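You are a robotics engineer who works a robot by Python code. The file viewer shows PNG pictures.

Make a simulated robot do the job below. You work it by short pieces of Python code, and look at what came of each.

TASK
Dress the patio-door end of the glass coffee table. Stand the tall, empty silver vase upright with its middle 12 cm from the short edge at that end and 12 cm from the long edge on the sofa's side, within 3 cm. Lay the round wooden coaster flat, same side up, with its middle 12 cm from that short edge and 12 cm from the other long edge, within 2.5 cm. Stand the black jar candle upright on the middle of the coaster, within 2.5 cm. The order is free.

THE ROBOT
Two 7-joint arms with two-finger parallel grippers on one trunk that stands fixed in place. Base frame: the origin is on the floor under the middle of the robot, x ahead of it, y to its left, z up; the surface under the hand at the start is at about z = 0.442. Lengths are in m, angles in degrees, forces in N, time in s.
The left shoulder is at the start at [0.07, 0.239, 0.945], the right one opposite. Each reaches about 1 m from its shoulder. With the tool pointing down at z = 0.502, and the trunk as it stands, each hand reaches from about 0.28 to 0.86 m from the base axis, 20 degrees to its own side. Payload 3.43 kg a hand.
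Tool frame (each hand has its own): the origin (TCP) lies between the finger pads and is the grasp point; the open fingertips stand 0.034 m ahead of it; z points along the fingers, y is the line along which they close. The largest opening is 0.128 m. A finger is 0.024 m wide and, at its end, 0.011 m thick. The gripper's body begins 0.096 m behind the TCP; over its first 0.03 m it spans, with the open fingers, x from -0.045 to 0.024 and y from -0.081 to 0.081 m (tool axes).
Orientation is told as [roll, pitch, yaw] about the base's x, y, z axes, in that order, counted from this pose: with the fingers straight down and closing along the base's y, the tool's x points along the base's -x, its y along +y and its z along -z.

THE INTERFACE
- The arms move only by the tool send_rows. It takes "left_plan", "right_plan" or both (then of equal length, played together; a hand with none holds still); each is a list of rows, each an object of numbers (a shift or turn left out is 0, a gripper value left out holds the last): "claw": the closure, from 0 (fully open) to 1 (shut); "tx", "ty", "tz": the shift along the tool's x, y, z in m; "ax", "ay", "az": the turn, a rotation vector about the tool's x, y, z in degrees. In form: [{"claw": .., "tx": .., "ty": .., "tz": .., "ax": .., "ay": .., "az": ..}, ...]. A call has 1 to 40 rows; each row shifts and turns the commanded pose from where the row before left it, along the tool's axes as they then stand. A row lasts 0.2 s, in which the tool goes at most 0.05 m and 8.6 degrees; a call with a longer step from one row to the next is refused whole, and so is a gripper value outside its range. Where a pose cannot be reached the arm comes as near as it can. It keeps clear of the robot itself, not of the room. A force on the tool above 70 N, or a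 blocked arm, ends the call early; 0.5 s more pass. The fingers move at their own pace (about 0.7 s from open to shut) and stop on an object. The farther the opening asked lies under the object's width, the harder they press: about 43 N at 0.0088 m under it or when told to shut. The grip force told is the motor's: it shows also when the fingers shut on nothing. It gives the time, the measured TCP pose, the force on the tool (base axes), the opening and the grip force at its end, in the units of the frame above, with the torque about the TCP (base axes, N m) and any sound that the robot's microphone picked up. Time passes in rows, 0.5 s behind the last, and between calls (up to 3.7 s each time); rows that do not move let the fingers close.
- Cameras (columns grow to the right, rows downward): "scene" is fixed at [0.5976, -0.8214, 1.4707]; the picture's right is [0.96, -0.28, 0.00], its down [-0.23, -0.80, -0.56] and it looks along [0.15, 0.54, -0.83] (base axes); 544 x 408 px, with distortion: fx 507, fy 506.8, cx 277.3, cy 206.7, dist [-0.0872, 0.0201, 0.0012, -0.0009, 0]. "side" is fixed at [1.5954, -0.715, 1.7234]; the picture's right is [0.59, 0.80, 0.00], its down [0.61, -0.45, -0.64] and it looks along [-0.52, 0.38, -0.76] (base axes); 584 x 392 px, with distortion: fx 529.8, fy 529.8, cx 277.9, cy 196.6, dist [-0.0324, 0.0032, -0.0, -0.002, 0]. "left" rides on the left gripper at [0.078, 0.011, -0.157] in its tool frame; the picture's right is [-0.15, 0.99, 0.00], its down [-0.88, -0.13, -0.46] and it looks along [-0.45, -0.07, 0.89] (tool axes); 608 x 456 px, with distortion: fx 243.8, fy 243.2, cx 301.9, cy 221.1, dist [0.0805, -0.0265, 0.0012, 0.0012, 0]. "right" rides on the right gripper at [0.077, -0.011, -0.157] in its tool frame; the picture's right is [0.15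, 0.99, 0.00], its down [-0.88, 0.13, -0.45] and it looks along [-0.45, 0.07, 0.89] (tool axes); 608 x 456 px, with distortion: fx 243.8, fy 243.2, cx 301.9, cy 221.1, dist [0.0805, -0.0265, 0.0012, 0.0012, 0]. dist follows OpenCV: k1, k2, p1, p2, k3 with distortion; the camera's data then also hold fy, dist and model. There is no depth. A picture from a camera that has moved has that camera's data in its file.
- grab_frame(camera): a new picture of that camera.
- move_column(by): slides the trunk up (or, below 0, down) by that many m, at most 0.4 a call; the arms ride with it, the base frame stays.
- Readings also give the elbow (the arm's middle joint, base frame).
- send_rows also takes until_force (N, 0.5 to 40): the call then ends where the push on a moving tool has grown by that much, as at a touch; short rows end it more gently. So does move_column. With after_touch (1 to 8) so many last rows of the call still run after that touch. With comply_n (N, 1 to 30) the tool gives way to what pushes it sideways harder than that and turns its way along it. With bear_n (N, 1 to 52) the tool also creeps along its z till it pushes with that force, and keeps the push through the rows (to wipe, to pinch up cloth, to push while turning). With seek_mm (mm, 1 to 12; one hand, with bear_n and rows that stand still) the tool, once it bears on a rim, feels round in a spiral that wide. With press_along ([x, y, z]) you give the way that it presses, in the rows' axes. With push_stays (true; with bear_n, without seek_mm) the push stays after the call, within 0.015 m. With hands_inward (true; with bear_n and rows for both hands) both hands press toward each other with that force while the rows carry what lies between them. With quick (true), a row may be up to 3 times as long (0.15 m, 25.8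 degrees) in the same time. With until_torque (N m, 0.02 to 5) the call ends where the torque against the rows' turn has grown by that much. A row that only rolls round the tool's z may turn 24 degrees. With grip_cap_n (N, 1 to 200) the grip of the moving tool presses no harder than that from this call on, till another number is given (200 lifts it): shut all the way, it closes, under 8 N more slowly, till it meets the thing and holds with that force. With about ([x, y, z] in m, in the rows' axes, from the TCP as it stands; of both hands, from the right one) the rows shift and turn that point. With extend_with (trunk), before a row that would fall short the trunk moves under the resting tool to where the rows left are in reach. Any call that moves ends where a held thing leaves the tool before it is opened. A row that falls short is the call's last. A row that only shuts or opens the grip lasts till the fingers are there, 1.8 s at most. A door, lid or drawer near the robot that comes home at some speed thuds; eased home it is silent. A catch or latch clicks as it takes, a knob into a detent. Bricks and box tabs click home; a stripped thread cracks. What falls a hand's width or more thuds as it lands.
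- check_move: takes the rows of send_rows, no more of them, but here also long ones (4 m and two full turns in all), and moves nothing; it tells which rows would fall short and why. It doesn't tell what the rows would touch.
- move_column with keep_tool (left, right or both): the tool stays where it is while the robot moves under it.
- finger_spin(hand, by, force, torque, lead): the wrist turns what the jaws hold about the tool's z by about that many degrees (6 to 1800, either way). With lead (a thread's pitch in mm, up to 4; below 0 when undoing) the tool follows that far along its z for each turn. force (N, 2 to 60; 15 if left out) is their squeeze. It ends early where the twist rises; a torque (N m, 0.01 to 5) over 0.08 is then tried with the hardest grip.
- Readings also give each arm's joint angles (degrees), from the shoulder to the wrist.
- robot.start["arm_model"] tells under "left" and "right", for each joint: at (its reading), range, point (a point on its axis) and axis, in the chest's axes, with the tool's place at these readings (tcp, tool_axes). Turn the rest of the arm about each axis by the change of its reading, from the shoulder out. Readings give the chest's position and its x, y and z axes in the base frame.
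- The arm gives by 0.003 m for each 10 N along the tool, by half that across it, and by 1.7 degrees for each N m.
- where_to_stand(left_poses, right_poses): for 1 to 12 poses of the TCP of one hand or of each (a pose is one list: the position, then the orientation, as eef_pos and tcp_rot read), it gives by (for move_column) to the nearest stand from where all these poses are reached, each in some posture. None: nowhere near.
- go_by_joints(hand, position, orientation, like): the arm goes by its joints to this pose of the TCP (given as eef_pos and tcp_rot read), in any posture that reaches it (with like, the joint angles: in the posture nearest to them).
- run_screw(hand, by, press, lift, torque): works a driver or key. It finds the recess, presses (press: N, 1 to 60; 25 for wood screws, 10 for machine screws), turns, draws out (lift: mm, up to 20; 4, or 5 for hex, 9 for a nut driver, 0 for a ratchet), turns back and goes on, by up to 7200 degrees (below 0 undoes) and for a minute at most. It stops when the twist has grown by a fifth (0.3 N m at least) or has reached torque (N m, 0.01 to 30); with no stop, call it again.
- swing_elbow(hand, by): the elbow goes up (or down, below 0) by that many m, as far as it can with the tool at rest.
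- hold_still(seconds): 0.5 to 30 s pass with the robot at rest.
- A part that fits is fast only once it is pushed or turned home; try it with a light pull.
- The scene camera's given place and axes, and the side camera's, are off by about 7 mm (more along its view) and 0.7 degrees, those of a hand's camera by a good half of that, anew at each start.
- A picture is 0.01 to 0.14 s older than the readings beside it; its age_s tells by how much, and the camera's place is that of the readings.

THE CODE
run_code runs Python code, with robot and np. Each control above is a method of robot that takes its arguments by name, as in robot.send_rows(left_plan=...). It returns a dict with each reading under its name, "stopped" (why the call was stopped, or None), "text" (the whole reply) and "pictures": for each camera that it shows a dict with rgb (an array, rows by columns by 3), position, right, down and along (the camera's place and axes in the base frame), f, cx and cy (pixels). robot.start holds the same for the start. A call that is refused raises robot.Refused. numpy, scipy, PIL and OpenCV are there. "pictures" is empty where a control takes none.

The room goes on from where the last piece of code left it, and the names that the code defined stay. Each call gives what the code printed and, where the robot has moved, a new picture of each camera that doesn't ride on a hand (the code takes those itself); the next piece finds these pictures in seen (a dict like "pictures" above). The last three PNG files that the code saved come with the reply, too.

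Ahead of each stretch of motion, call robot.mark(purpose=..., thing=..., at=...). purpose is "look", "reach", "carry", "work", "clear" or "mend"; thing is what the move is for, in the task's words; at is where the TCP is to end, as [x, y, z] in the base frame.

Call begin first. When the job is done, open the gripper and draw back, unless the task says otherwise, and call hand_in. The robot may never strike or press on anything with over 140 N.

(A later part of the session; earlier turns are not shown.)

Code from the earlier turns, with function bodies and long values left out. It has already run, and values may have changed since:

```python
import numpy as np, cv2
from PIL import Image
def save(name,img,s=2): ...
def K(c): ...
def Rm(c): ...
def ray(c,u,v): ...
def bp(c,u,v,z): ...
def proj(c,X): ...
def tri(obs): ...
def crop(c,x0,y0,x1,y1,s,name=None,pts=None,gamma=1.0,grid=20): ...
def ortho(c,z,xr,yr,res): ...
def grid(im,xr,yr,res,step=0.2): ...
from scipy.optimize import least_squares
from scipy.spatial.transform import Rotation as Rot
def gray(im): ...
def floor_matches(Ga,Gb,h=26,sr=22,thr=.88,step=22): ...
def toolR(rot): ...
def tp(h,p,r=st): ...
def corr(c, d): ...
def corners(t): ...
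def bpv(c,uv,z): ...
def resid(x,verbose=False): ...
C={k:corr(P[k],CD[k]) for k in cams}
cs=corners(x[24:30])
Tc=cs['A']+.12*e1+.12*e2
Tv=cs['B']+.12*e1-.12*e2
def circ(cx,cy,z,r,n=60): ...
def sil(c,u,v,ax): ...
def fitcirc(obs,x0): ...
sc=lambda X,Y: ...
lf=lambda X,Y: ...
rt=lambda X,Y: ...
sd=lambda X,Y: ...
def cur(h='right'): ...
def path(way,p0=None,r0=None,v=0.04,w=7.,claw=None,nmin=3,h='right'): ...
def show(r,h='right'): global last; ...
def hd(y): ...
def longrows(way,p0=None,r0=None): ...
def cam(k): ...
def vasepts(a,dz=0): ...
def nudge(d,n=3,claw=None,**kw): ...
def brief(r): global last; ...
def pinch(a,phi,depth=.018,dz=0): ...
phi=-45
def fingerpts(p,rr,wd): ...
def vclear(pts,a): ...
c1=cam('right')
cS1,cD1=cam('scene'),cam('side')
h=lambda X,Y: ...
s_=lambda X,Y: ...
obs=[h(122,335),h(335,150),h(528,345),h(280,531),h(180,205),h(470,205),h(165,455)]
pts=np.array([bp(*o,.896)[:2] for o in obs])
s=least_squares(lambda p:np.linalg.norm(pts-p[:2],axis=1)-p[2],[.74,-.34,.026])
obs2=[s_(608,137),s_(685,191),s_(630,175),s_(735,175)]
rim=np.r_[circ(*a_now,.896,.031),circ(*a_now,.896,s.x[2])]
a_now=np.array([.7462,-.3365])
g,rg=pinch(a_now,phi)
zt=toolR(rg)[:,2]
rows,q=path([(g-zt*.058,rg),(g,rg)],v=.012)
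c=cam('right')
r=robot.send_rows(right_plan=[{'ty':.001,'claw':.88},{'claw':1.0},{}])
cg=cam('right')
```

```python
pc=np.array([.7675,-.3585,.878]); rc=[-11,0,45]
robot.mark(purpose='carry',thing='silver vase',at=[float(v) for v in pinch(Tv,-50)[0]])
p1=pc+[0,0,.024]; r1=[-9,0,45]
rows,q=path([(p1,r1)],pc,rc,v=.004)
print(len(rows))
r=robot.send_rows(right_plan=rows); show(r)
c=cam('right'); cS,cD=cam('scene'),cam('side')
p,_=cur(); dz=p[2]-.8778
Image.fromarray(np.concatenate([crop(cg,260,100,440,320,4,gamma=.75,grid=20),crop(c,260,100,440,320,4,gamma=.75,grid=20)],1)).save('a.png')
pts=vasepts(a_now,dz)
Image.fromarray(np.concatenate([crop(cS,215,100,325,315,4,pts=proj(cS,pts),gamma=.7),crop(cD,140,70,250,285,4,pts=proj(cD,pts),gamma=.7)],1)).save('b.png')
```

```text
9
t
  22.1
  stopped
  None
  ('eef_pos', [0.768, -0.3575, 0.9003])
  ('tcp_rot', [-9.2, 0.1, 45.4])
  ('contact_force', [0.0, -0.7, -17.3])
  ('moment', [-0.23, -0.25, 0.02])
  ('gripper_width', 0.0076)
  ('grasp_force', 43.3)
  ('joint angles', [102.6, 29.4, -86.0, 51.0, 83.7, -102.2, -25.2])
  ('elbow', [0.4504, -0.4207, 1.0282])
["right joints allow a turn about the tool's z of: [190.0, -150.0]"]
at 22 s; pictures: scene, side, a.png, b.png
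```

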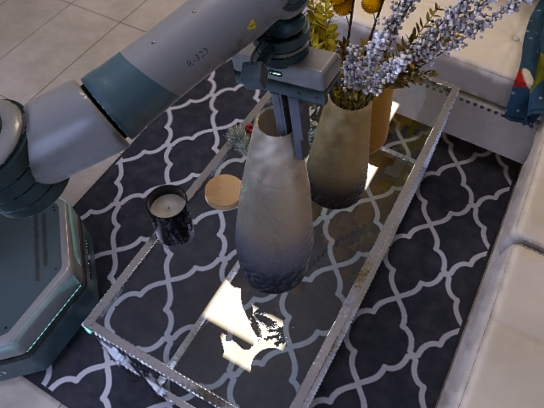

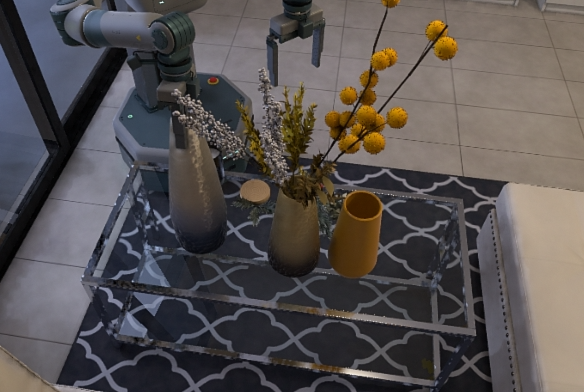

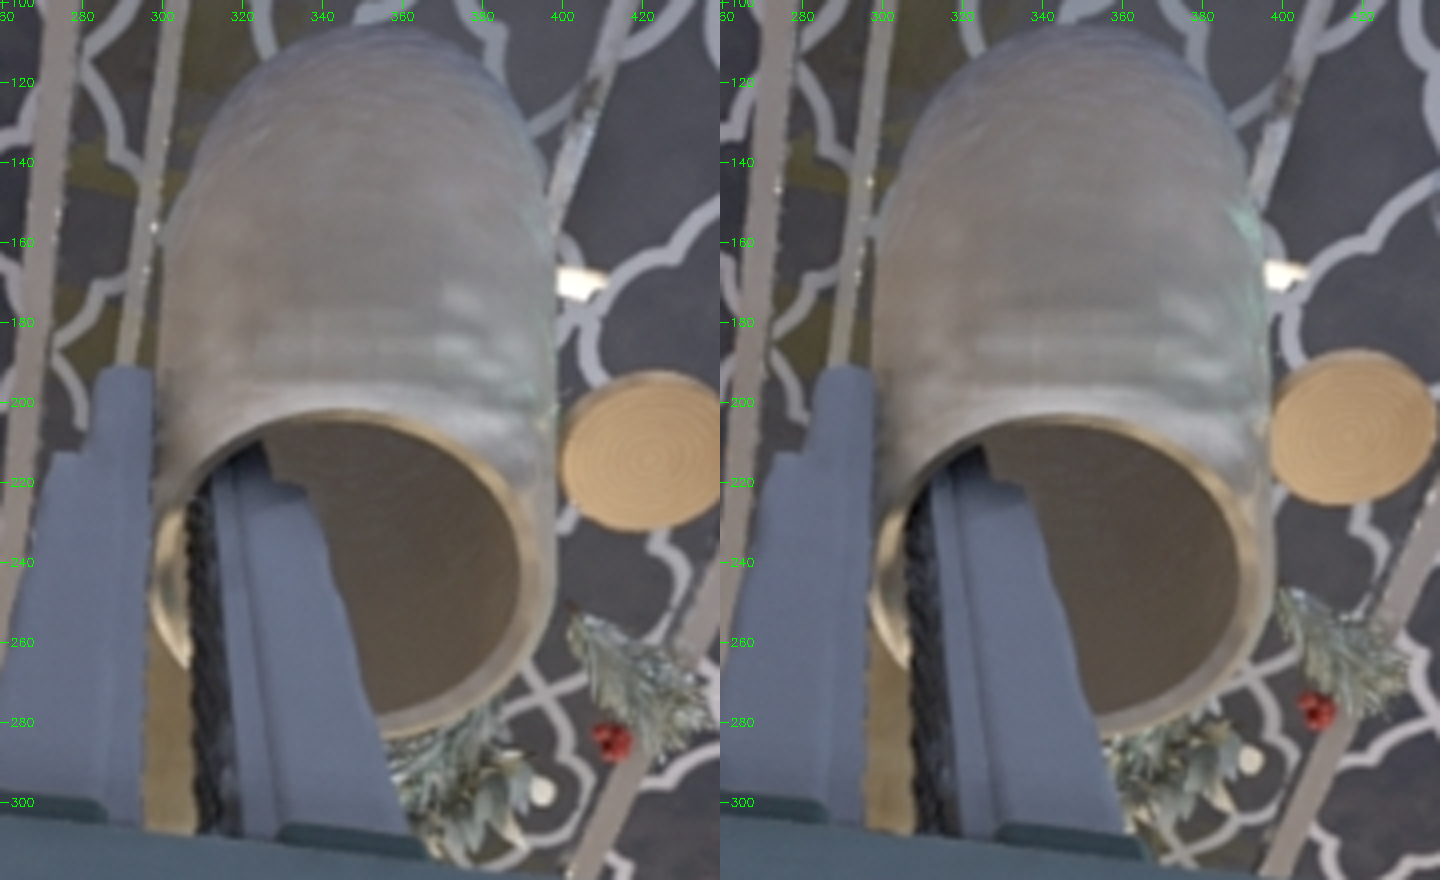

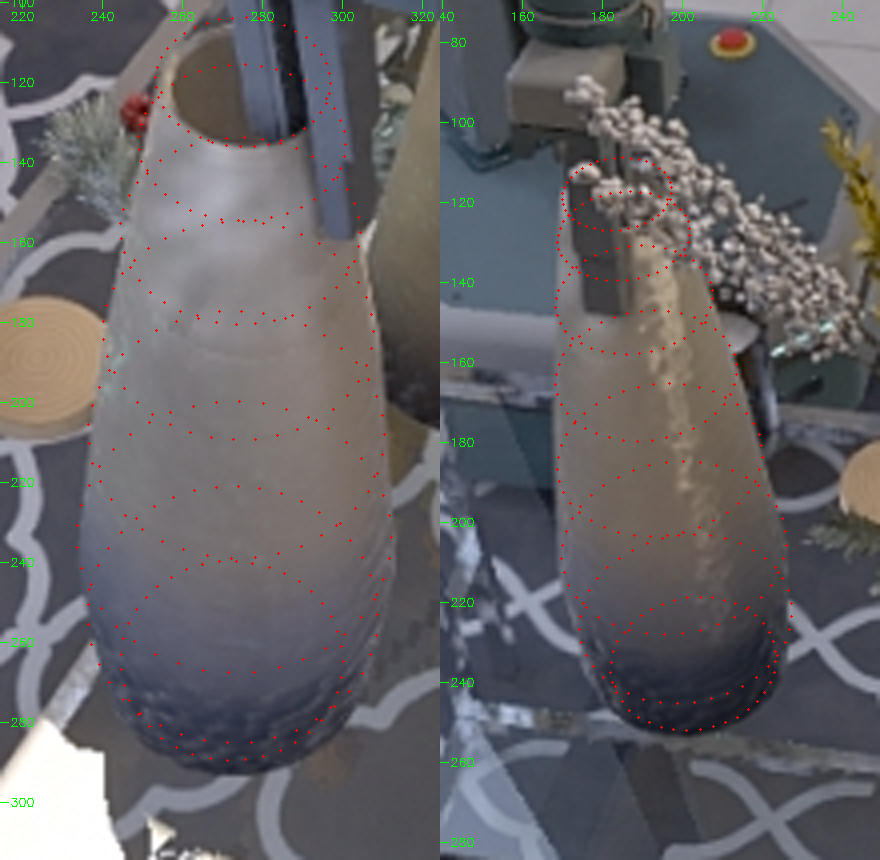

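```python
def smooth(p0,r0,p1,r1,n,lift=0):
    u=np.linspace(0,1,n+1); s=(1-np.cos(np.pi*u))/2
    q=np.outer(1-s,np.r_[p0,r0])+np.outer(s,np.r_[p1,r1]); q[:,2]+=lift*np.sin(np.pi*s)
    rows=[]
    for i in range(n):
        Ra,Rb=toolR(q[i,3:]),toolR(q[i+1,3:]); t=Ra.T@(q[i+1,:3]-q[i,:3]); a=Rot.from_matrix(Ra.T@Rb).as_rotvec(degrees=True)
        rows.append(dict(zip(['tx','ty','tz','ax','ay','az'],map(float,np.r_[t,a]))))
    return rows
d=np.r_[Tv[:2]-np.array([.7455,-.338]),0]
p2=p1+d+[0,0,-.006]
r=robot.send_rows(right_plan=smooth(p1,r1,p2,r1,14,.004)); show(r)
c=cam('right'); cS,cD=cam('scene'),cam('side')
p,_=cur(); dz=p[2]-.8778
pts=vasepts(Tv,dz)
def edges(z=.4417):
    return np.concatenate([np.linspace(cs[a],cs[b],60) for a,b in ['AB','BD','AC']])
pe=np.r_[pts,edges()]
crop(c,100,0,560,320,3,'a.png',pts=proj(c,pe),gamma=.75,grid=20)
Image.fromarray(np.concatenate([crop(cS,180,200,330,408,4,pts=proj(cS,pe),gamma=.7),crop(cD,60,110,210,318,4,pts=proj(cD,pe),gamma=.7)],1)).save('b.png')
```

```text
t
  26.3
  stopped
  None
  ('eef_pos', [0.6852, -0.5376, 0.8948])
  ('tcp_rot', [-8.8, 0.3, 45.2])
  ('contact_force', [-1.0, 0.0, -17.4])
  ('moment', [-0.22, -0.12, 0.03])
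  ('gripper_width', 0.0076)
  ('grasp_force', 42.7)
  ('joint angles', [101.2, 50.6, -82.6, 63.4, 81.5, -104.0, -34.1])
  ('elbow', [0.3618, -0.5493, 1.0128])
["right joints allow a turn about the tool's z of: [200.0, -140.0]"]
at 26 s; pictures: scene, side, a.png, b.png
```

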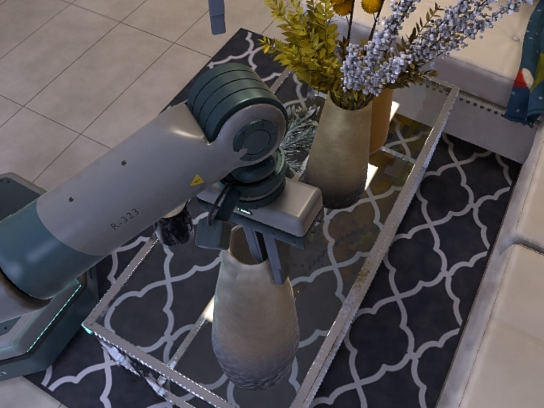

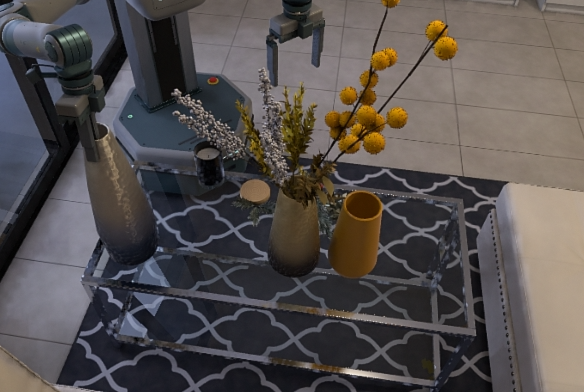

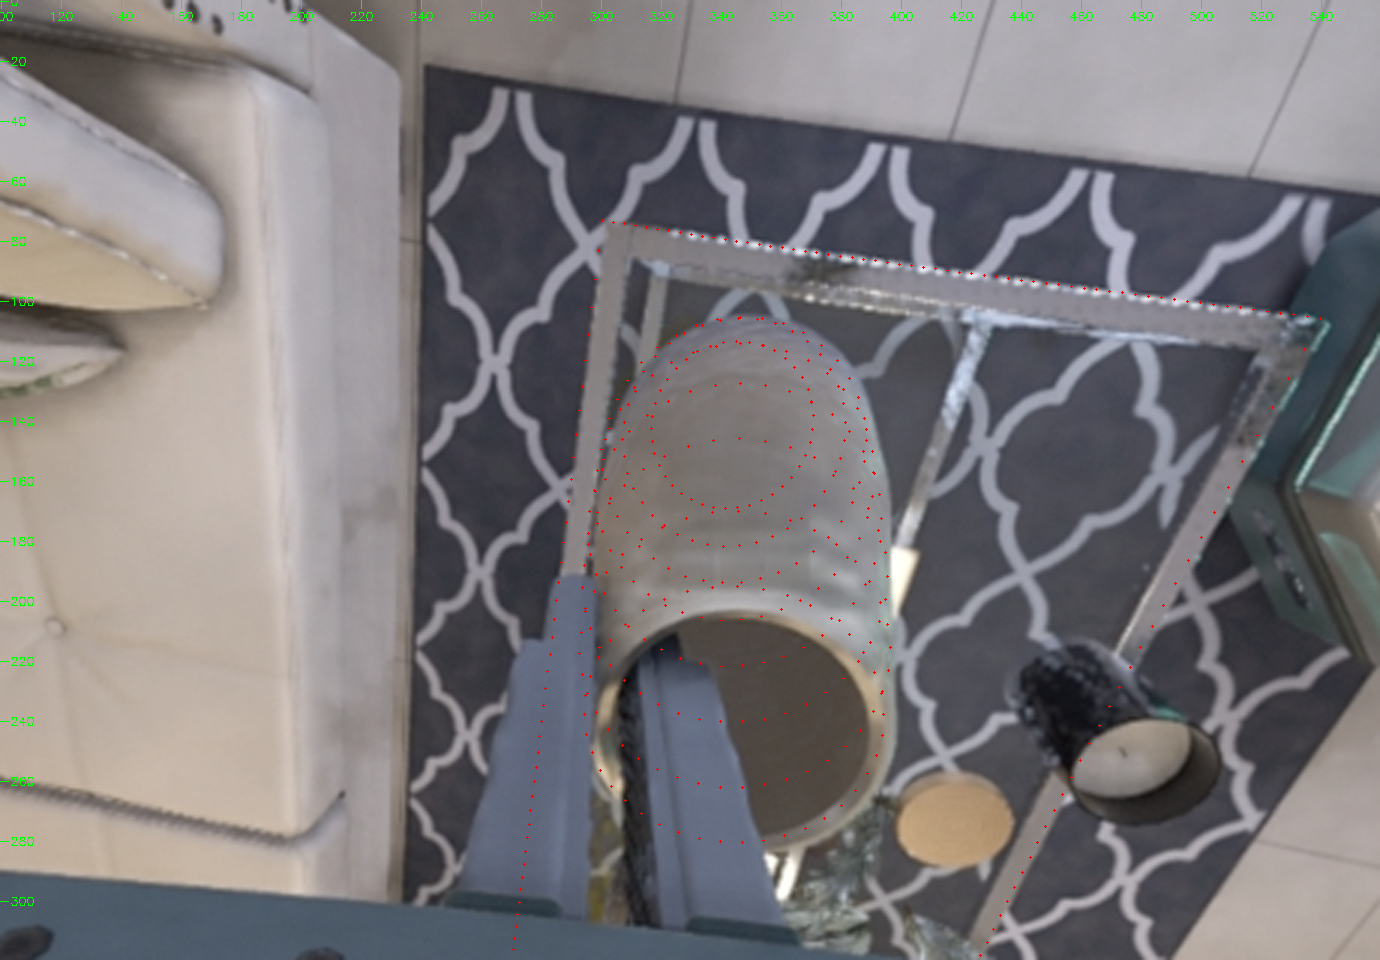

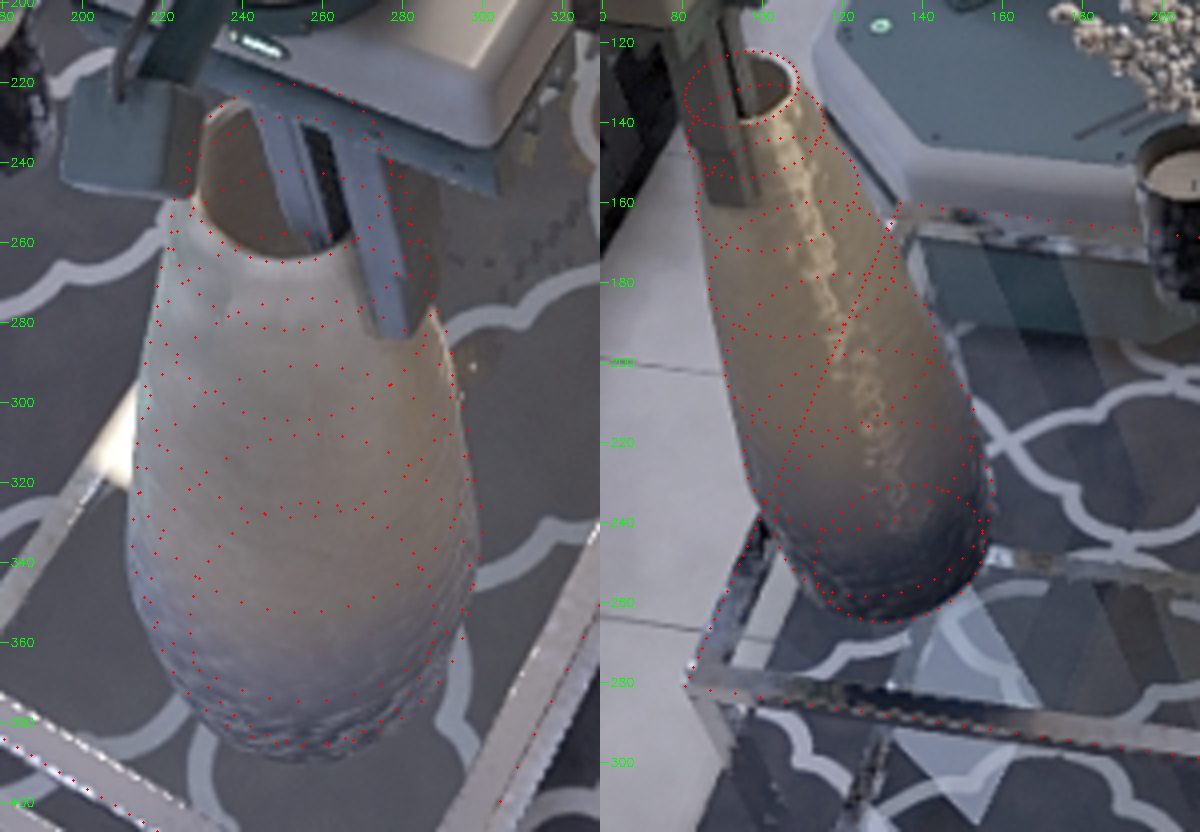

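```python
rows,q=path([(p2+[0.0005,0.0005,-.024],r1)],p2,r1,v=.003)
r=robot.send_rows(right_plan=rows,until_force=13); show(r)
```

```text
t
  29.2
  stopped
  stopped in row 11 (right hand): the force on the tool changed by as much as was asked; the commanded pose now lies on the row's line, as far along as the tool got
  ('eef_pos', [0.6873, -0.5377, 0.8796])
  ('tcp_rot', [-9.3, 0.1, 45.2])
  ('contact_force', [0.0, -0.7, -12.5])
  ('moment', [-0.54, -0.66, -0.01])
  ('gripper_width', 0.0076)
  ('grasp_force', 43.2)
  ('joint angles', [99.3, 51.2, -82.3, 64.9, 80.8, -102.2, -33.3])
  ('elbow', [0.3595, -0.5533, 1.0044])
["right joints allow a turn about the tool's z of: [200.0, -140.0]", "stopped in row 11 (right hand): the force on the tool changed by as much as was asked; the commanded pose now lies on the row's line, as far along as the tool got"]
at 29 s; pictures: scene, side
```

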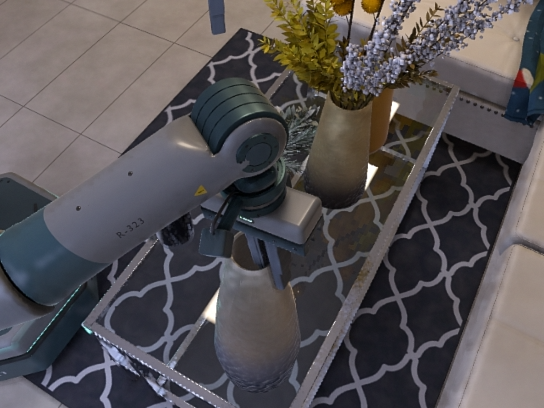

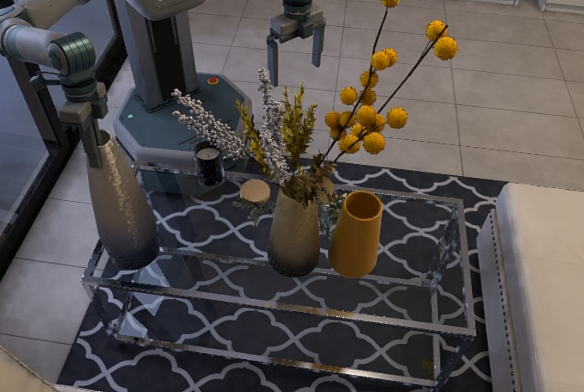

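```python
brief(nudge([0,0,-.004],3))
```

```text
30.2 None [0.6865, -0.5358, 0.8778] [-9.4, 0.1, 45.2] F [0.0, -2.6, -3.5] M [-0.5, -0.27, -0.02] w 0.0076 43.1 []
at 30 s; pictures: scene, side
```

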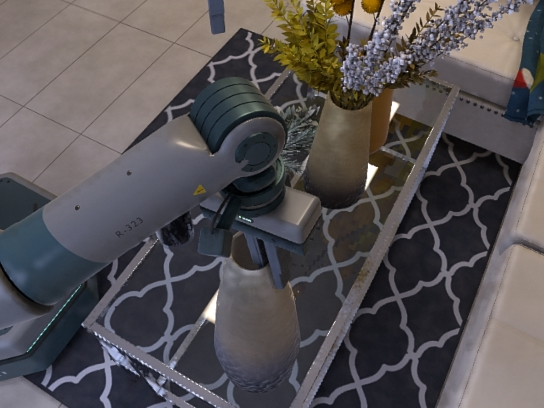

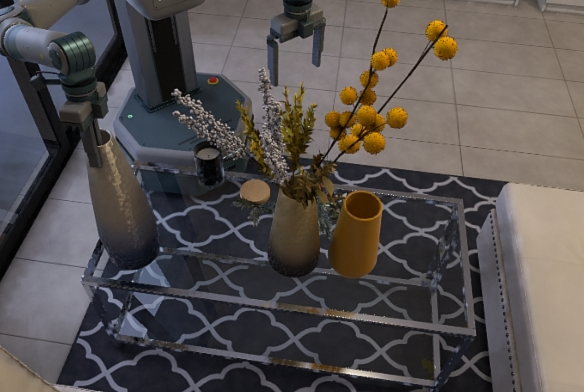

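```python
cand=np.array([.558,-.1926]); coas=np.array([.689,-.1112])
def handpts(p,rr,wd):
    Rr=toolR(rr); pts=[[sx,sy*(wd/2+t),z] for sx in(-.012,.012) for sy in(-1,1) for t in (0,.022) for z in np.linspace(-.09,.034,8)]
    pts+=[[xx,yy,z] for xx in (-.05,-.01,.03) for yy in np.linspace(-.09,.09,7) for z in (-.096,-.13,-.16)]
    pts+=[[xx,yy,z] for xx in (.06,.11) for yy in (-.04,0,.03) for z in (-.135,-.19)]
    pts+=[[.06*np.cos(a),.06*np.sin(a),z] for a in np.linspace(0,6.28,9) for z in (-.2,-.25,-.295)]
    return p+np.array(pts)@Rr.T
def cyl(pts,a,rad,top):
    d=np.linalg.norm(pts[:,:2]-a[:2],axis=1)-rad; dz=pts[:,2]-top
    return np.where(dz>0,np.hypot(np.maximum(d,0),dz),d).min()
others=np.array([[.716,-.07,z] for z in (.873,.92,.97,1.02,1.06)]+[[.78,-.08,.87],[.8,-.02,.8],[.85,-.25,1.0],[.83,-.14,.8],[.85,-.22,.9]])
def report(q,wd,candle=cand):
    for qq in q:
        H=handpts(qq[:3],qq[3:],wd)
        print(qq.round(3),'vase %.3f candle %.3f other %.3f'%(vclear(H,Tv),cyl(H,candle,.042,.582),np.linalg.norm(H[:,None]-others[None],axis=2).min()))
pc=np.array([.6865,-.5365,.877]); rc=[-9.2,0,45.1]
zt=toolR([-10,0,45])[:,2]
up=pc-zt*.08
ry=[0,0,-15]
preC=np.array([.683,-.125,.545])
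rowsU,qU=path([(up,rc)],pc,rc,v=.025)
rowsT,qT=path([(up+[-.01,.09,.005],[-6,0,33]),([.655,-.31,.82],[-2,0,8]),([.675,-.185,.62],[0,0,-12]),(preC,ry)],up,rc,v=.045)
report(qT[:3],.032); report(qT[3:],.118)
print(len(rowsU),len(rowsT))
rowsD,_=path([([*coas,.479],ry)],preC,ry,v=.02)
print(robot.check_move(right_plan=rowsU+rowsT+rowsD)['text'])
```

```text
[ 0.677 -0.527  0.956 -9.2    0.    45.1  ] vase 0.020 candle 0.435 other 0.271
[ 0.675 -0.511  0.958 -8.64   0.    43.208] vase 0.022 candle 0.427 other 0.260
[ 0.671 -0.479  0.96  -7.491  0.    39.162] vase 0.030 candle 0.411 other 0.238
[ 0.667 -0.442  0.961 -6.166  0.    33.787] vase 0.037 candle 0.369 other 0.215
[ 0.664 -0.41   0.953 -5.088  0.    28.299] vase 0.031 candle 0.351 other 0.195
[ 0.66  -0.381  0.926 -4.098  0.    22.621] vase 0.026 candle 0.319 other 0.177
[ 0.658 -0.355  0.89  -3.221  0.    17.043] vase 0.041 candle 0.278 other 0.166
[ 0.656 -0.33   0.85  -2.488  0.    11.862] vase 0.058 candle 0.236 other 0.157
[ 0.655 -0.306  0.815 -1.925  0.     7.363] vase 0.077 candle 0.201 other 0.138
[ 0.656 -0.284  0.782 -1.431  0.     3.185] vase 0.096 candle 0.169 other 0.119
[ 0.659 -0.263  0.748 -0.963  0.    -0.854] vase 0.112 candle 0.139 other 0.102
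[ 0.663 -0.243  0.713 -0.554  0.    -4.596] vase 0.128 candle 0.112 other 0.086
[ 0.668 -0.222  0.678 -0.237  0.    -7.883] vase 0.144 candle 0.092 other 0.077
[  0.672  -0.201   0.644  -0.044   0.    -10.557] vase 0.161 candle 0.075 other 0.081
[  0.676  -0.178   0.611   0.      0.    -12.485] vase 0.181 candle 0.060 other 0.058
[  0.679  -0.153   0.579   0.      0.    -13.945] vase 0.202 candle 0.055 other 0.034
[  0.682  -0.134   0.556   0.      0.    -14.74 ] vase 0.218 candle 0.051 other 0.030
[  0.683  -0.125   0.545   0.      0.    -15.   ] vase 0.226 candle 0.051 other 0.037
6 17
every row is in reach
at 30 s; pictures: scene, side
```

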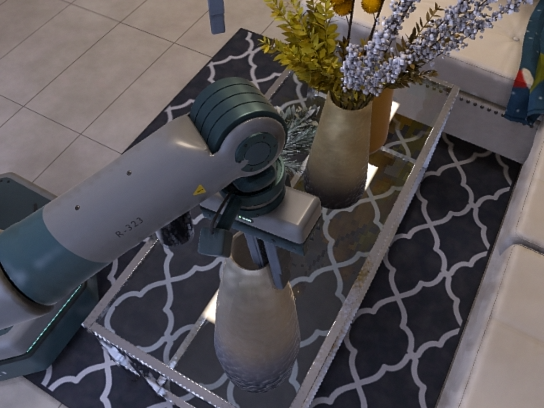

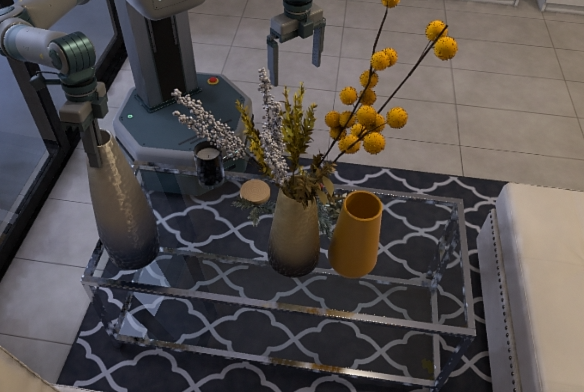

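```python
def handcam(p,rr):
    M=toolR(robot.start['right_tcp_rot']).T; c0=C['right']; Rr=toolR(rr); o=dict(c0)
    for k in ['right','down','along']: o[k]=Rr@M@c0[k]
    o['position']=np.array(p)+Rr@M@(c0['position']-np.array(robot.start['right_eef_pos'])); return o
h2=handcam([0.7344,-0.345,0.8706],[0.4,-50.2,14.8])
for hp in [(500,316),(485,266),(404,184)]:
    for sp in [(258,40),(274,58),(268,0),(277,26)]:
        X,e=tri([(h2,*hp),(C['scene'],*sp)])
        if np.abs(e).max()<6: print(hp,sp,X.round(3),e,proj(C['side'],X).round())
robot.mark(purpose='clear',thing='silver vase',at=[float(v) for v in up])
r=robot.send_rows(right_plan=[{'claw':.88},{'claw':.75},{}]+rowsU); show(r)
c=cam('right'); rim=np.r_[circ(Tv[0],Tv[1],.896,.031),circ(Tv[0],Tv[1],.896,.027),edges()]
crop(c,200,30,560,320,3.5,'a.png',pts=proj(c,rim),gamma=.75,grid=20)
```

```text
(485, 266) (258, 40) [ 0.782 -0.1    0.87 ] [array([-1. , -0.5]), array([-0.5, -0.3])] [[277. 103.]]
t
  34.6
  stopped
  None
  ('eef_pos', [0.6772, -0.5278, 0.9517])
  ('tcp_rot', [-9.0, 0.1, 45.3])
  ('contact_force', [0.4, 0.7, 1.0])
  ('moment', [0.03, 0.01, 0.0])
  ('gripper_width', 0.0319)
  ('grasp_force', 0.0)
  ('joint angles', [107.4, 48.7, -85.3, 61.3, 83.9, -107.4, -34.4])
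  ('elbow', [0.3654, -0.5391, 1.0465])
["right joints allow a turn about the tool's z of: [200.0, -140.0]"]
at 35 s; pictures: scene, side, a.png
```

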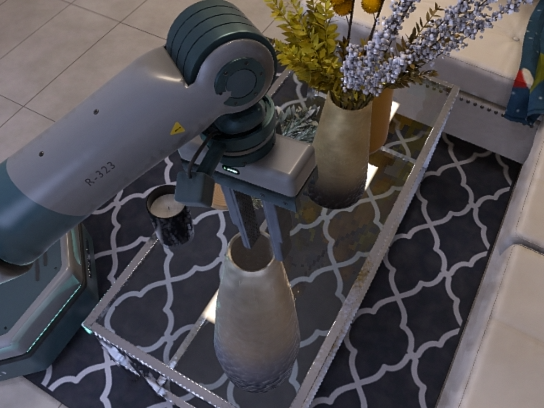

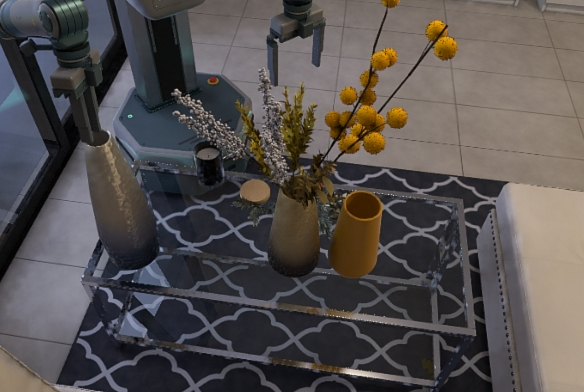

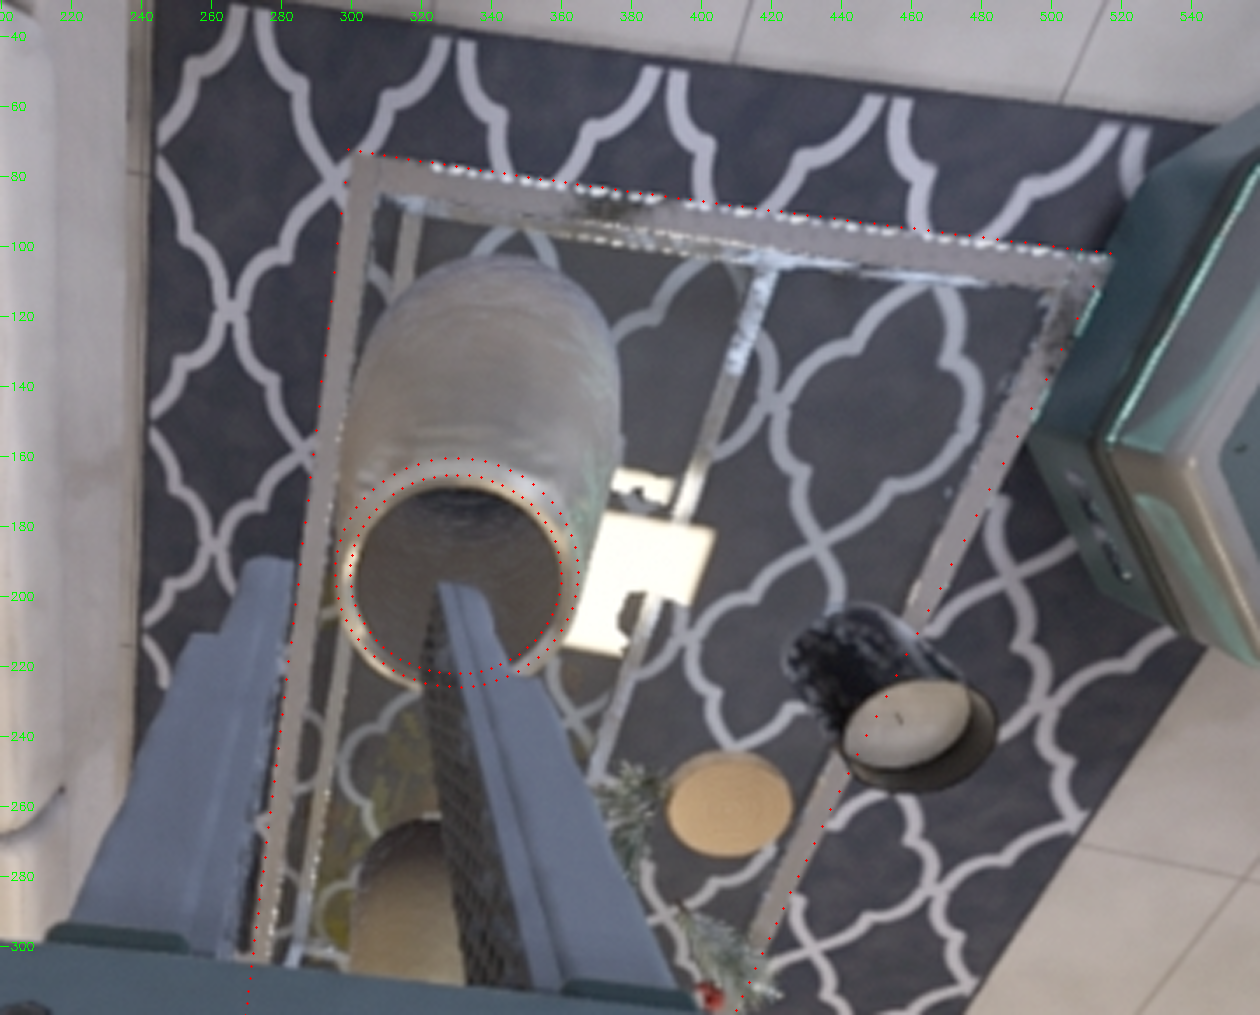

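```python
others=np.array([[.716,-.07,z] for z in (.873,.92,.97,1.02,1.06)]+[[.782,-.1,.87],[.77,-.13,.93],[.8,-.02,.8],[.85,-.25,1.0],[.83,-.14,.8],[.85,-.22,.9]])
p0,r0=cur()
preC=np.array([.686,-.121,.52])
rowsT,qT=path([(p0+[-.01,.10,.008],[-6,0,33]),([.655,-.31,.80],[-2,0,8]),([.678,-.205,.60],[0,0,-12]),(preC,ry)],v=.045)
rowsT[3]['claw']=1-.118/.128
report(qT[:4],.032); report(qT[4:],.118)
mv=min(vclear(handpts(qq[:3],qq[3:],.118),Tv) for qq in qT[4:]); mc=min(cyl(handpts(qq[:3],qq[3:],.118),cand,.042,.582) for qq in qT)
ck=robot.check_move(right_plan=rowsT)['text']; print(ck)
if mv>.02 and mc>.03 and 'every row' in ck:
    robot.mark(purpose='reach',thing='wooden coaster',at=[.689,-.111,.479])
    r=robot.send_rows(right_plan=rowsT); show(r); print(r['left_eef_pos'],r['chest position'])
    c=cam('right'); crop(c,100,0,520,320,3,'a.png',pts=proj(c,np.r_[circ(*coas,.462,.046),circ(*cand,.582,.042),edges()]),gamma=.75,grid=20)
```

```text
[ 0.677 -0.528  0.952 -9.     0.1   45.3  ] vase 0.016 candle 0.433 other 0.271
[ 0.676 -0.512  0.955 -8.545  0.081 43.621] vase 0.019 candle 0.425 other 0.260
[ 0.672 -0.48   0.958 -7.599  0.041 40.009] vase 0.028 candle 0.410 other 0.238
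[ 6.6900e-01 -4.4200e-01  9.6000e-01 -6.4490e+00  5.0000e-03  3.5154e+01] vase 0.035 candle 0.392 other 0.215
[ 0.665 -0.411  0.956 -5.459  0.    30.195] vase 0.036 candle 0.355 other 0.197
[ 0.662 -0.385  0.934 -4.522  0.    24.988] vase 0.027 candle 0.327 other 0.180
[ 0.659 -0.362  0.899 -3.652  0.    19.724] vase 0.037 candle 0.288 other 0.168
[ 0.657 -0.34   0.857 -2.88   0.    14.627] vase 0.050 candle 0.244 other 0.139
[ 0.655 -0.319  0.816 -2.238  0.     9.925] vase 0.064 candle 0.202 other 0.120
[ 0.655 -0.299  0.781 -1.727  0.     5.696] vase 0.080 candle 0.168 other 0.102
[ 0.658 -0.281  0.746 -1.235  0.     1.447] vase 0.094 candle 0.136 other 0.089
[ 0.663 -0.264  0.709 -0.778  0.    -2.671] vase 0.106 candle 0.107 other 0.093
[ 0.668 -0.247  0.673 -0.394  0.    -6.407] vase 0.118 candle 0.084 other 0.091
[ 0.673 -0.229  0.638 -0.123  0.    -9.51 ] vase 0.132 candle 0.077 other 0.080
[ 6.7700e-01 -2.0900e-01  6.0500e-01 -3.0000e-03  0.0000e+00 -1.1728e+01] vase 0.151 candle 0.077 other 0.069
[  0.681  -0.184   0.576   0.      0.    -13.192] vase 0.172 candle 0.066 other 0.060
[  0.683  -0.156   0.548   0.      0.    -14.355] vase 0.197 candle 0.059 other 0.044
[  0.685  -0.132   0.529   0.      0.    -14.886] vase 0.218 candle 0.054 other 0.052
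[  0.686  -0.121   0.52    0.      0.    -15.   ] vase 0.228 candle 0.048 other 0.060
every row is in reach
t
  38.7
  stopped
  None
  ('eef_pos', [0.686, -0.1202, 0.5205])
  ('tcp_rot', [-0.2, -0.1, -14.8])
  ('contact_force', [-0.4, -0.8, 0.4])
  ('moment', [0.0, -0.02, -0.01])
  ('gripper_width', 0.1182)
  ('grasp_force', 0.0)
  ('joint angles', [79.6, 17.9, -105.9, 67.0, 89.0, -69.6, 65.5])
  ('elbow', [0.4768, -0.3425, 0.8641])
["right joints allow a turn about the tool's z of: [100.0, -240.0]"]
[0.7174, 0.0074, 0.9061] [-0.0198, -0.0012, 0.9489]
at 39 s; pictures: scene, side, a.png
```

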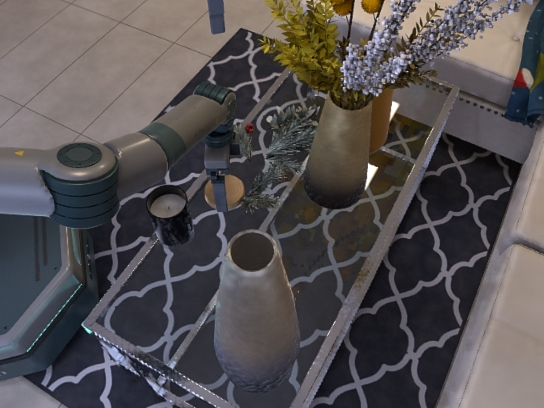

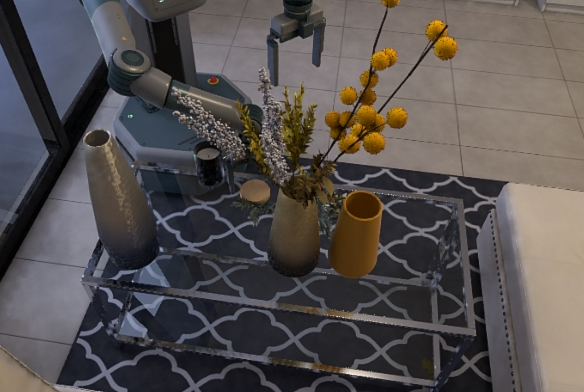

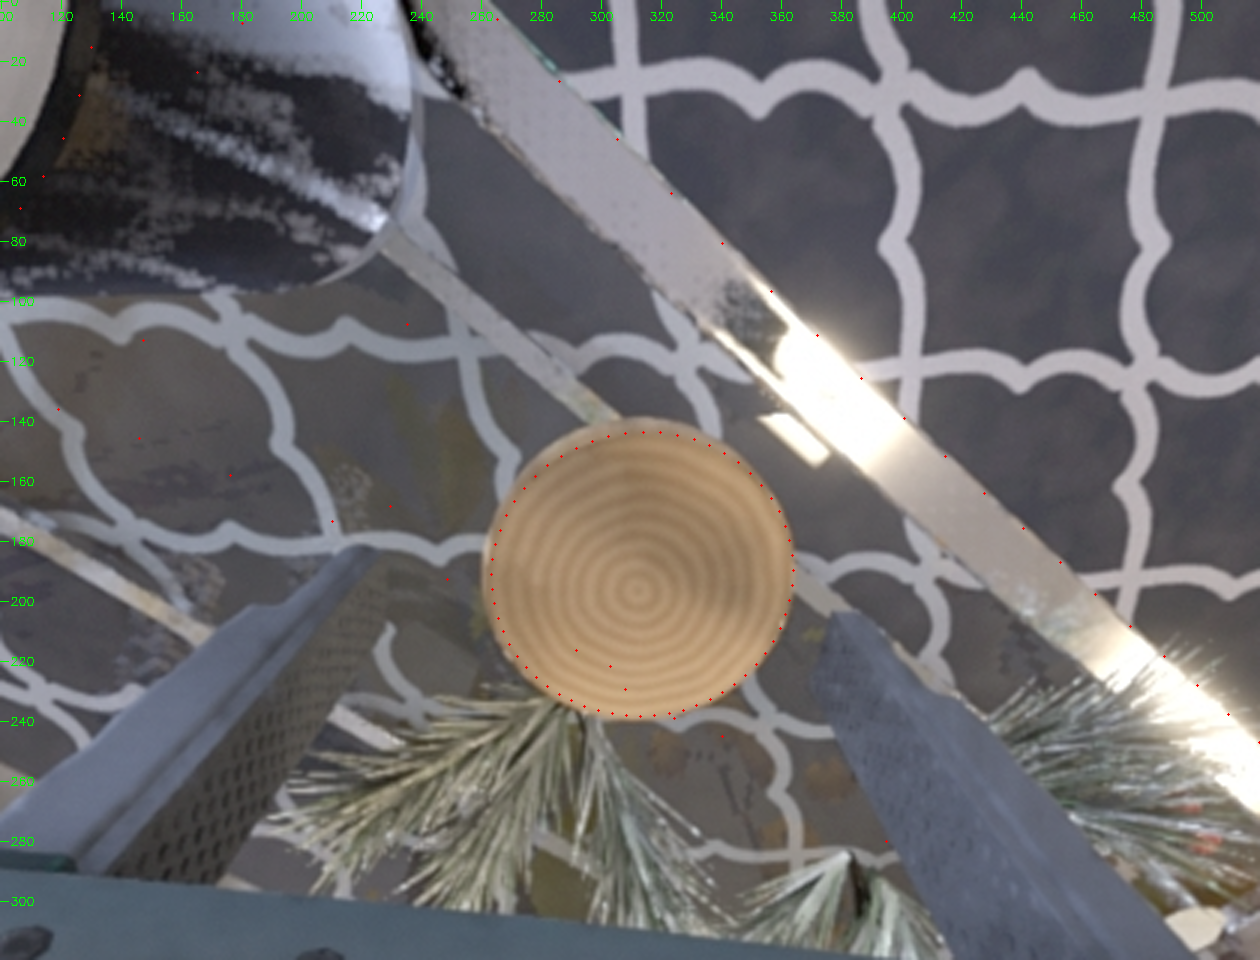

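```python
coas=np.array([.689,-.1122]); Gc=np.array([*coas,.4795])
rows,q=path([([coas[0],coas[1]-.001,.497],ry),(Gc,ry)],v=.015)
r=robot.send_rows(right_plan=rows,until_force=5); brief(r)
if r['stopped'] is None:
    r=robot.send_rows(right_plan=[{'claw':1.0}]); brief(r)
c=cam('right'); crop(c,100,0,520,320,3,'a.png',pts=proj(c,np.r_[circ(*coas,.462,.046)]),gamma=.75,grid=20)
```

```text
41.5 None [0.6887, -0.1121, 0.4793] [-0.1, -0.1, -15.4] F [0.7, -0.4, -0.6] M [0.02, 0.02, 0.02] w 0.1182 0.0 []
42.5 None [0.6886, -0.1117, 0.4791] [0.0, -0.3, -15.4] F [0.1, 0.3, -1.3] M [-0.01, -0.01, -0.03] w 0.0937 42.9 []
at 43 s; pictures: scene, side, a.png
```

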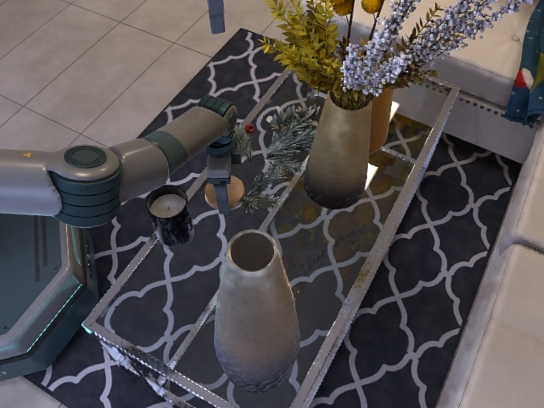

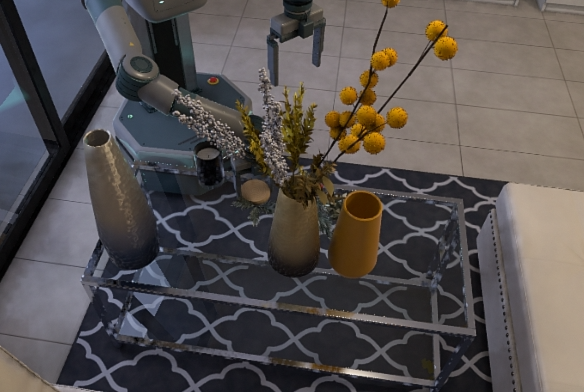

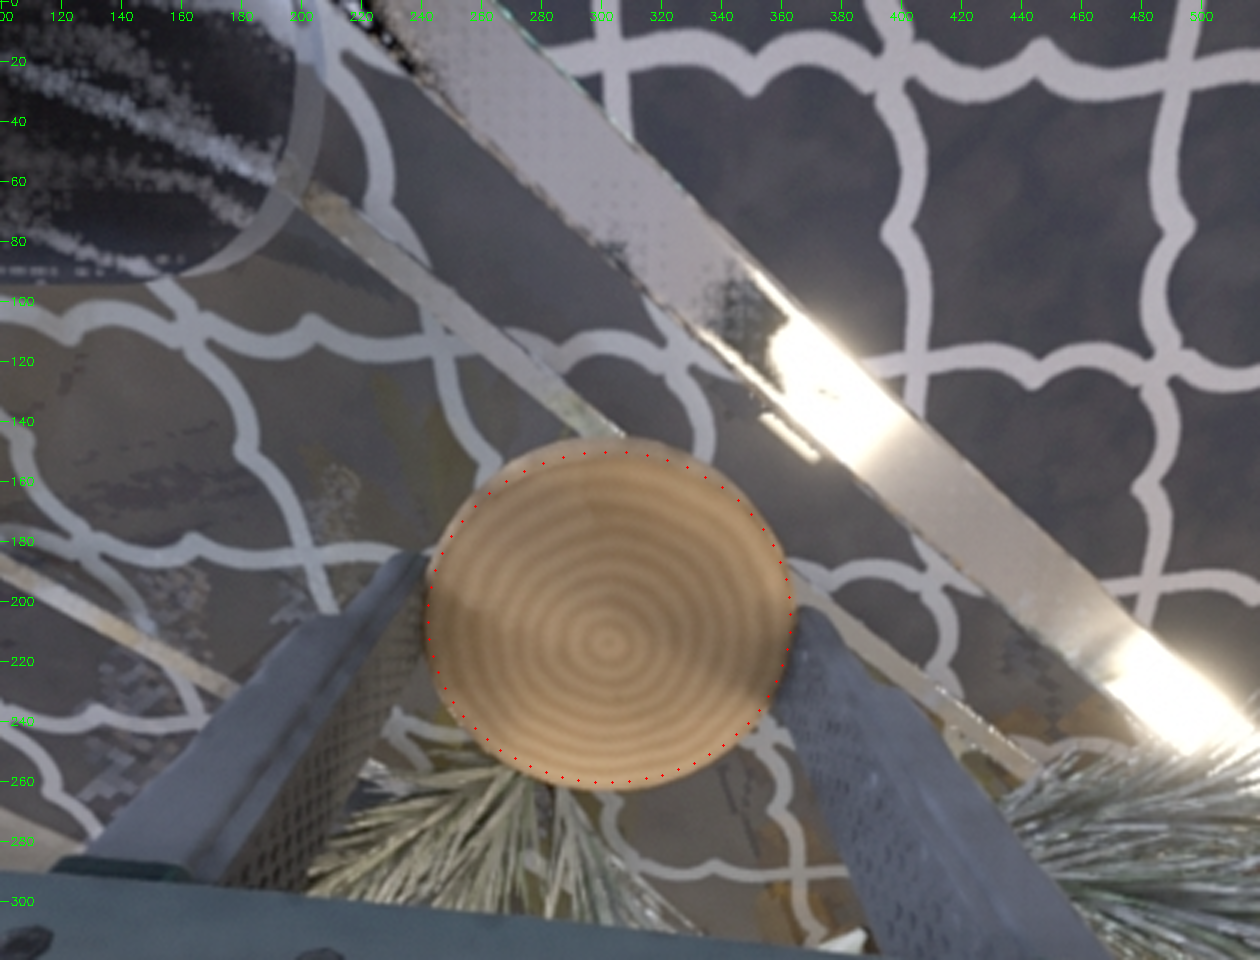

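```python
Pc=np.array([Tc[0]-.0008,Tc[1],.4795]); ry2=[0,0,-15]
rows,q=path([([.686,-.122,.522],ry),([.683,-.215,.55],ry),([.64,-.315,.555],ry),([.56,-.352,.535],ry2),(Pc+[0,0,.013],ry2)],Gc,ry,v=.035)
report(q,.094)
mv=min(vclear(handpts(qq[:3],qq[3:],.094),Tv) for qq in q); mc=min(cyl(handpts(qq[:3],qq[3:],.094),cand,.042,.582) for qq in q)
ck=robot.check_move(right_plan=rows)['text']; print(ck,mv,mc)
if mv>.03 and mc>.025 and 'every row' in ck:
    robot.mark(purpose='carry',thing='wooden coaster',at=[float(v) for v in Pc])
    r=robot.send_rows(right_plan=rows); show(r)
    c=cam('right'); p,_=cur(); crop(c,0,0,608,340,2.3,'a.png',pts=proj(c,np.r_[circ(Tc[0],Tc[1],.462+p[2]-.4791,.046),circ(*cand,.582,.042),edges()]),gamma=.75,grid=20)
```

```text
[  0.689  -0.112   0.48    0.      0.    -15.   ] vase 0.233 candle 0.037 other 0.088
[  0.688  -0.113   0.494   0.      0.    -15.   ] vase 0.233 candle 0.037 other 0.085
[  0.686  -0.12    0.518   0.      0.    -15.   ] vase 0.229 candle 0.047 other 0.062
[  0.685  -0.14    0.534   0.      0.    -15.   ] vase 0.210 candle 0.056 other 0.048
[  0.684  -0.176   0.544   0.      0.    -15.   ] vase 0.176 candle 0.064 other 0.061
[  0.683  -0.214   0.55    0.      0.    -15.   ] vase 0.139 candle 0.078 other 0.092
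[  0.677  -0.248   0.552   0.      0.    -15.   ] vase 0.105 candle 0.077 other 0.125
[  0.663  -0.282   0.554   0.      0.    -15.   ] vase 0.069 candle 0.071 other 0.146
[  0.645  -0.31    0.555   0.      0.    -15.   ] vase 0.039 candle 0.062 other 0.171
[  0.621  -0.33    0.553   0.      0.    -15.   ] vase 0.021 candle 0.055 other 0.199
[  0.589  -0.346   0.545   0.      0.    -15.   ] vase 0.018 candle 0.050 other 0.235
[  0.557  -0.352   0.534   0.      0.    -15.   ] vase 0.035 candle 0.048 other 0.266
[  0.529  -0.352   0.517   0.      0.    -15.   ] vase 0.056 candle 0.045 other 0.289
[  0.508  -0.352   0.501   0.      0.    -15.   ] vase 0.073 candle 0.038 other 0.305
[  0.498  -0.352   0.492   0.      0.    -15.   ] vase 0.080 candle 0.038 other 0.313
every row is in reach 0.01793376075068917 0.03657645948383143
at 43 s; pictures: scene, side
```

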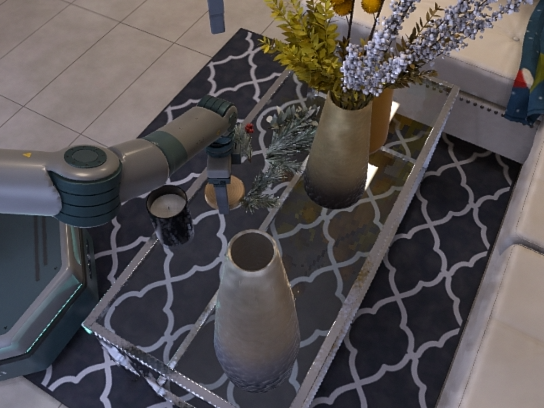

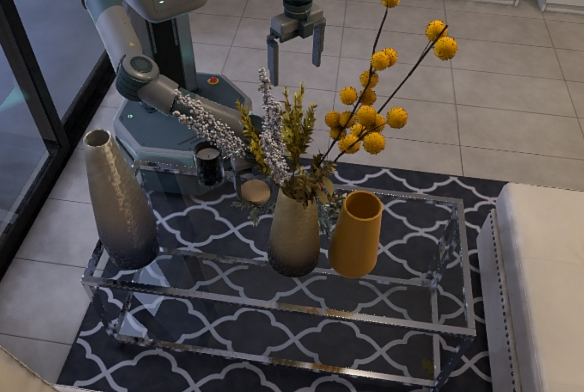

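```python
ry2=[0,0,-45]
rows,q=path([([.686,-.122,.522],ry),([.676,-.21,.552],[0,0,-26]),([.628,-.30,.558],[0,0,-42]),([.555,-.343,.538],ry2),(Pc+[0,0,.013],ry2)],Gc,ry,v=.035)
report(q,.094)
mv=min(vclear(handpts(qq[:3],qq[3:],.094),Tv) for qq in q); mc=min(cyl(handpts(qq[:3],qq[3:],.094),cand,.042,.582) for qq in q)
ck=robot.check_move(right_plan=rows)['text']; print(ck,mv,mc)
if mv>.03 and mc>.025 and 'every row' in ck:
    robot.mark(purpose='carry',thing='wooden coaster',at=[float(v) for v in Pc])
    r=robot.send_rows(right_plan=rows); show(r)
    c=cam('right'); p,_=cur(); crop(c,0,0,608,340,2.3,'a.png',pts=proj(c,np.r_[circ(Tc[0],Tc[1],.462+p[2]-.4791,.046),circ(*cand,.582,.042),edges()]),gamma=.75,grid=20)
```

```text
[  0.689  -0.112   0.48    0.      0.    -15.   ] vase 0.233 candle 0.037 other 0.088
[  0.688  -0.113   0.493   0.      0.    -15.   ] vase 0.233 candle 0.037 other 0.085
[  0.687  -0.119   0.517   0.      0.    -15.   ] vase 0.229 candle 0.047 other 0.063
[  0.684  -0.138   0.534   0.      0.    -16.29 ] vase 0.212 candle 0.053 other 0.048
[  0.681  -0.172   0.545   0.      0.    -20.591] vase 0.176 candle 0.054 other 0.058
[  0.676  -0.207   0.552   0.      0.    -25.604] vase 0.139 candle 0.060 other 0.088
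[  0.667  -0.238   0.555   0.      0.    -30.964] vase 0.108 candle 0.067 other 0.120
[  0.651  -0.269   0.557   0.      0.    -37.097] vase 0.080 candle 0.075 other 0.146
[  0.632  -0.296   0.558   0.      0.    -41.525] vase 0.065 candle 0.071 other 0.174
[  0.609  -0.316   0.556   0.      0.    -43.352] vase 0.061 candle 0.068 other 0.202
[  0.58   -0.334   0.547   0.      0.    -44.6  ] vase 0.070 candle 0.062 other 0.236
[  0.551  -0.344   0.536   0.      0.    -45.   ] vase 0.083 candle 0.058 other 0.265
[  0.526  -0.349   0.519   0.      0.    -45.   ] vase 0.095 candle 0.045 other 0.285
[  0.507  -0.352   0.502   0.      0.    -45.   ] vase 0.104 candle 0.036 other 0.301
[  0.498  -0.352   0.492   0.      0.    -45.   ] vase 0.109 candle 0.035 other 0.309
every row is in reach 0.06130697309366148 0.03501929205517443
t
  45.9
  stopped
  None
  ('eef_pos', [0.4973, -0.352, 0.4918])
  ('tcp_rot', [0.4, 0.2, -45.3])
  ('contact_force', [-0.6, -0.2, -1.1])
  ('moment', [-0.02, 0.0, -0.03])
  ('gripper_width', 0.0937)
  ('grasp_force', 43.2)
  ('joint angles', [78.9, 56.2, -112.7, 107.3, 74.1, -62.4, 101.5])
  ('elbow', [0.327, -0.5803, 0.8783])
["right joints allow a turn about the tool's z of: [70.0, -280.0]"]
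at 46 s; pictures: scene, side, a.png
```

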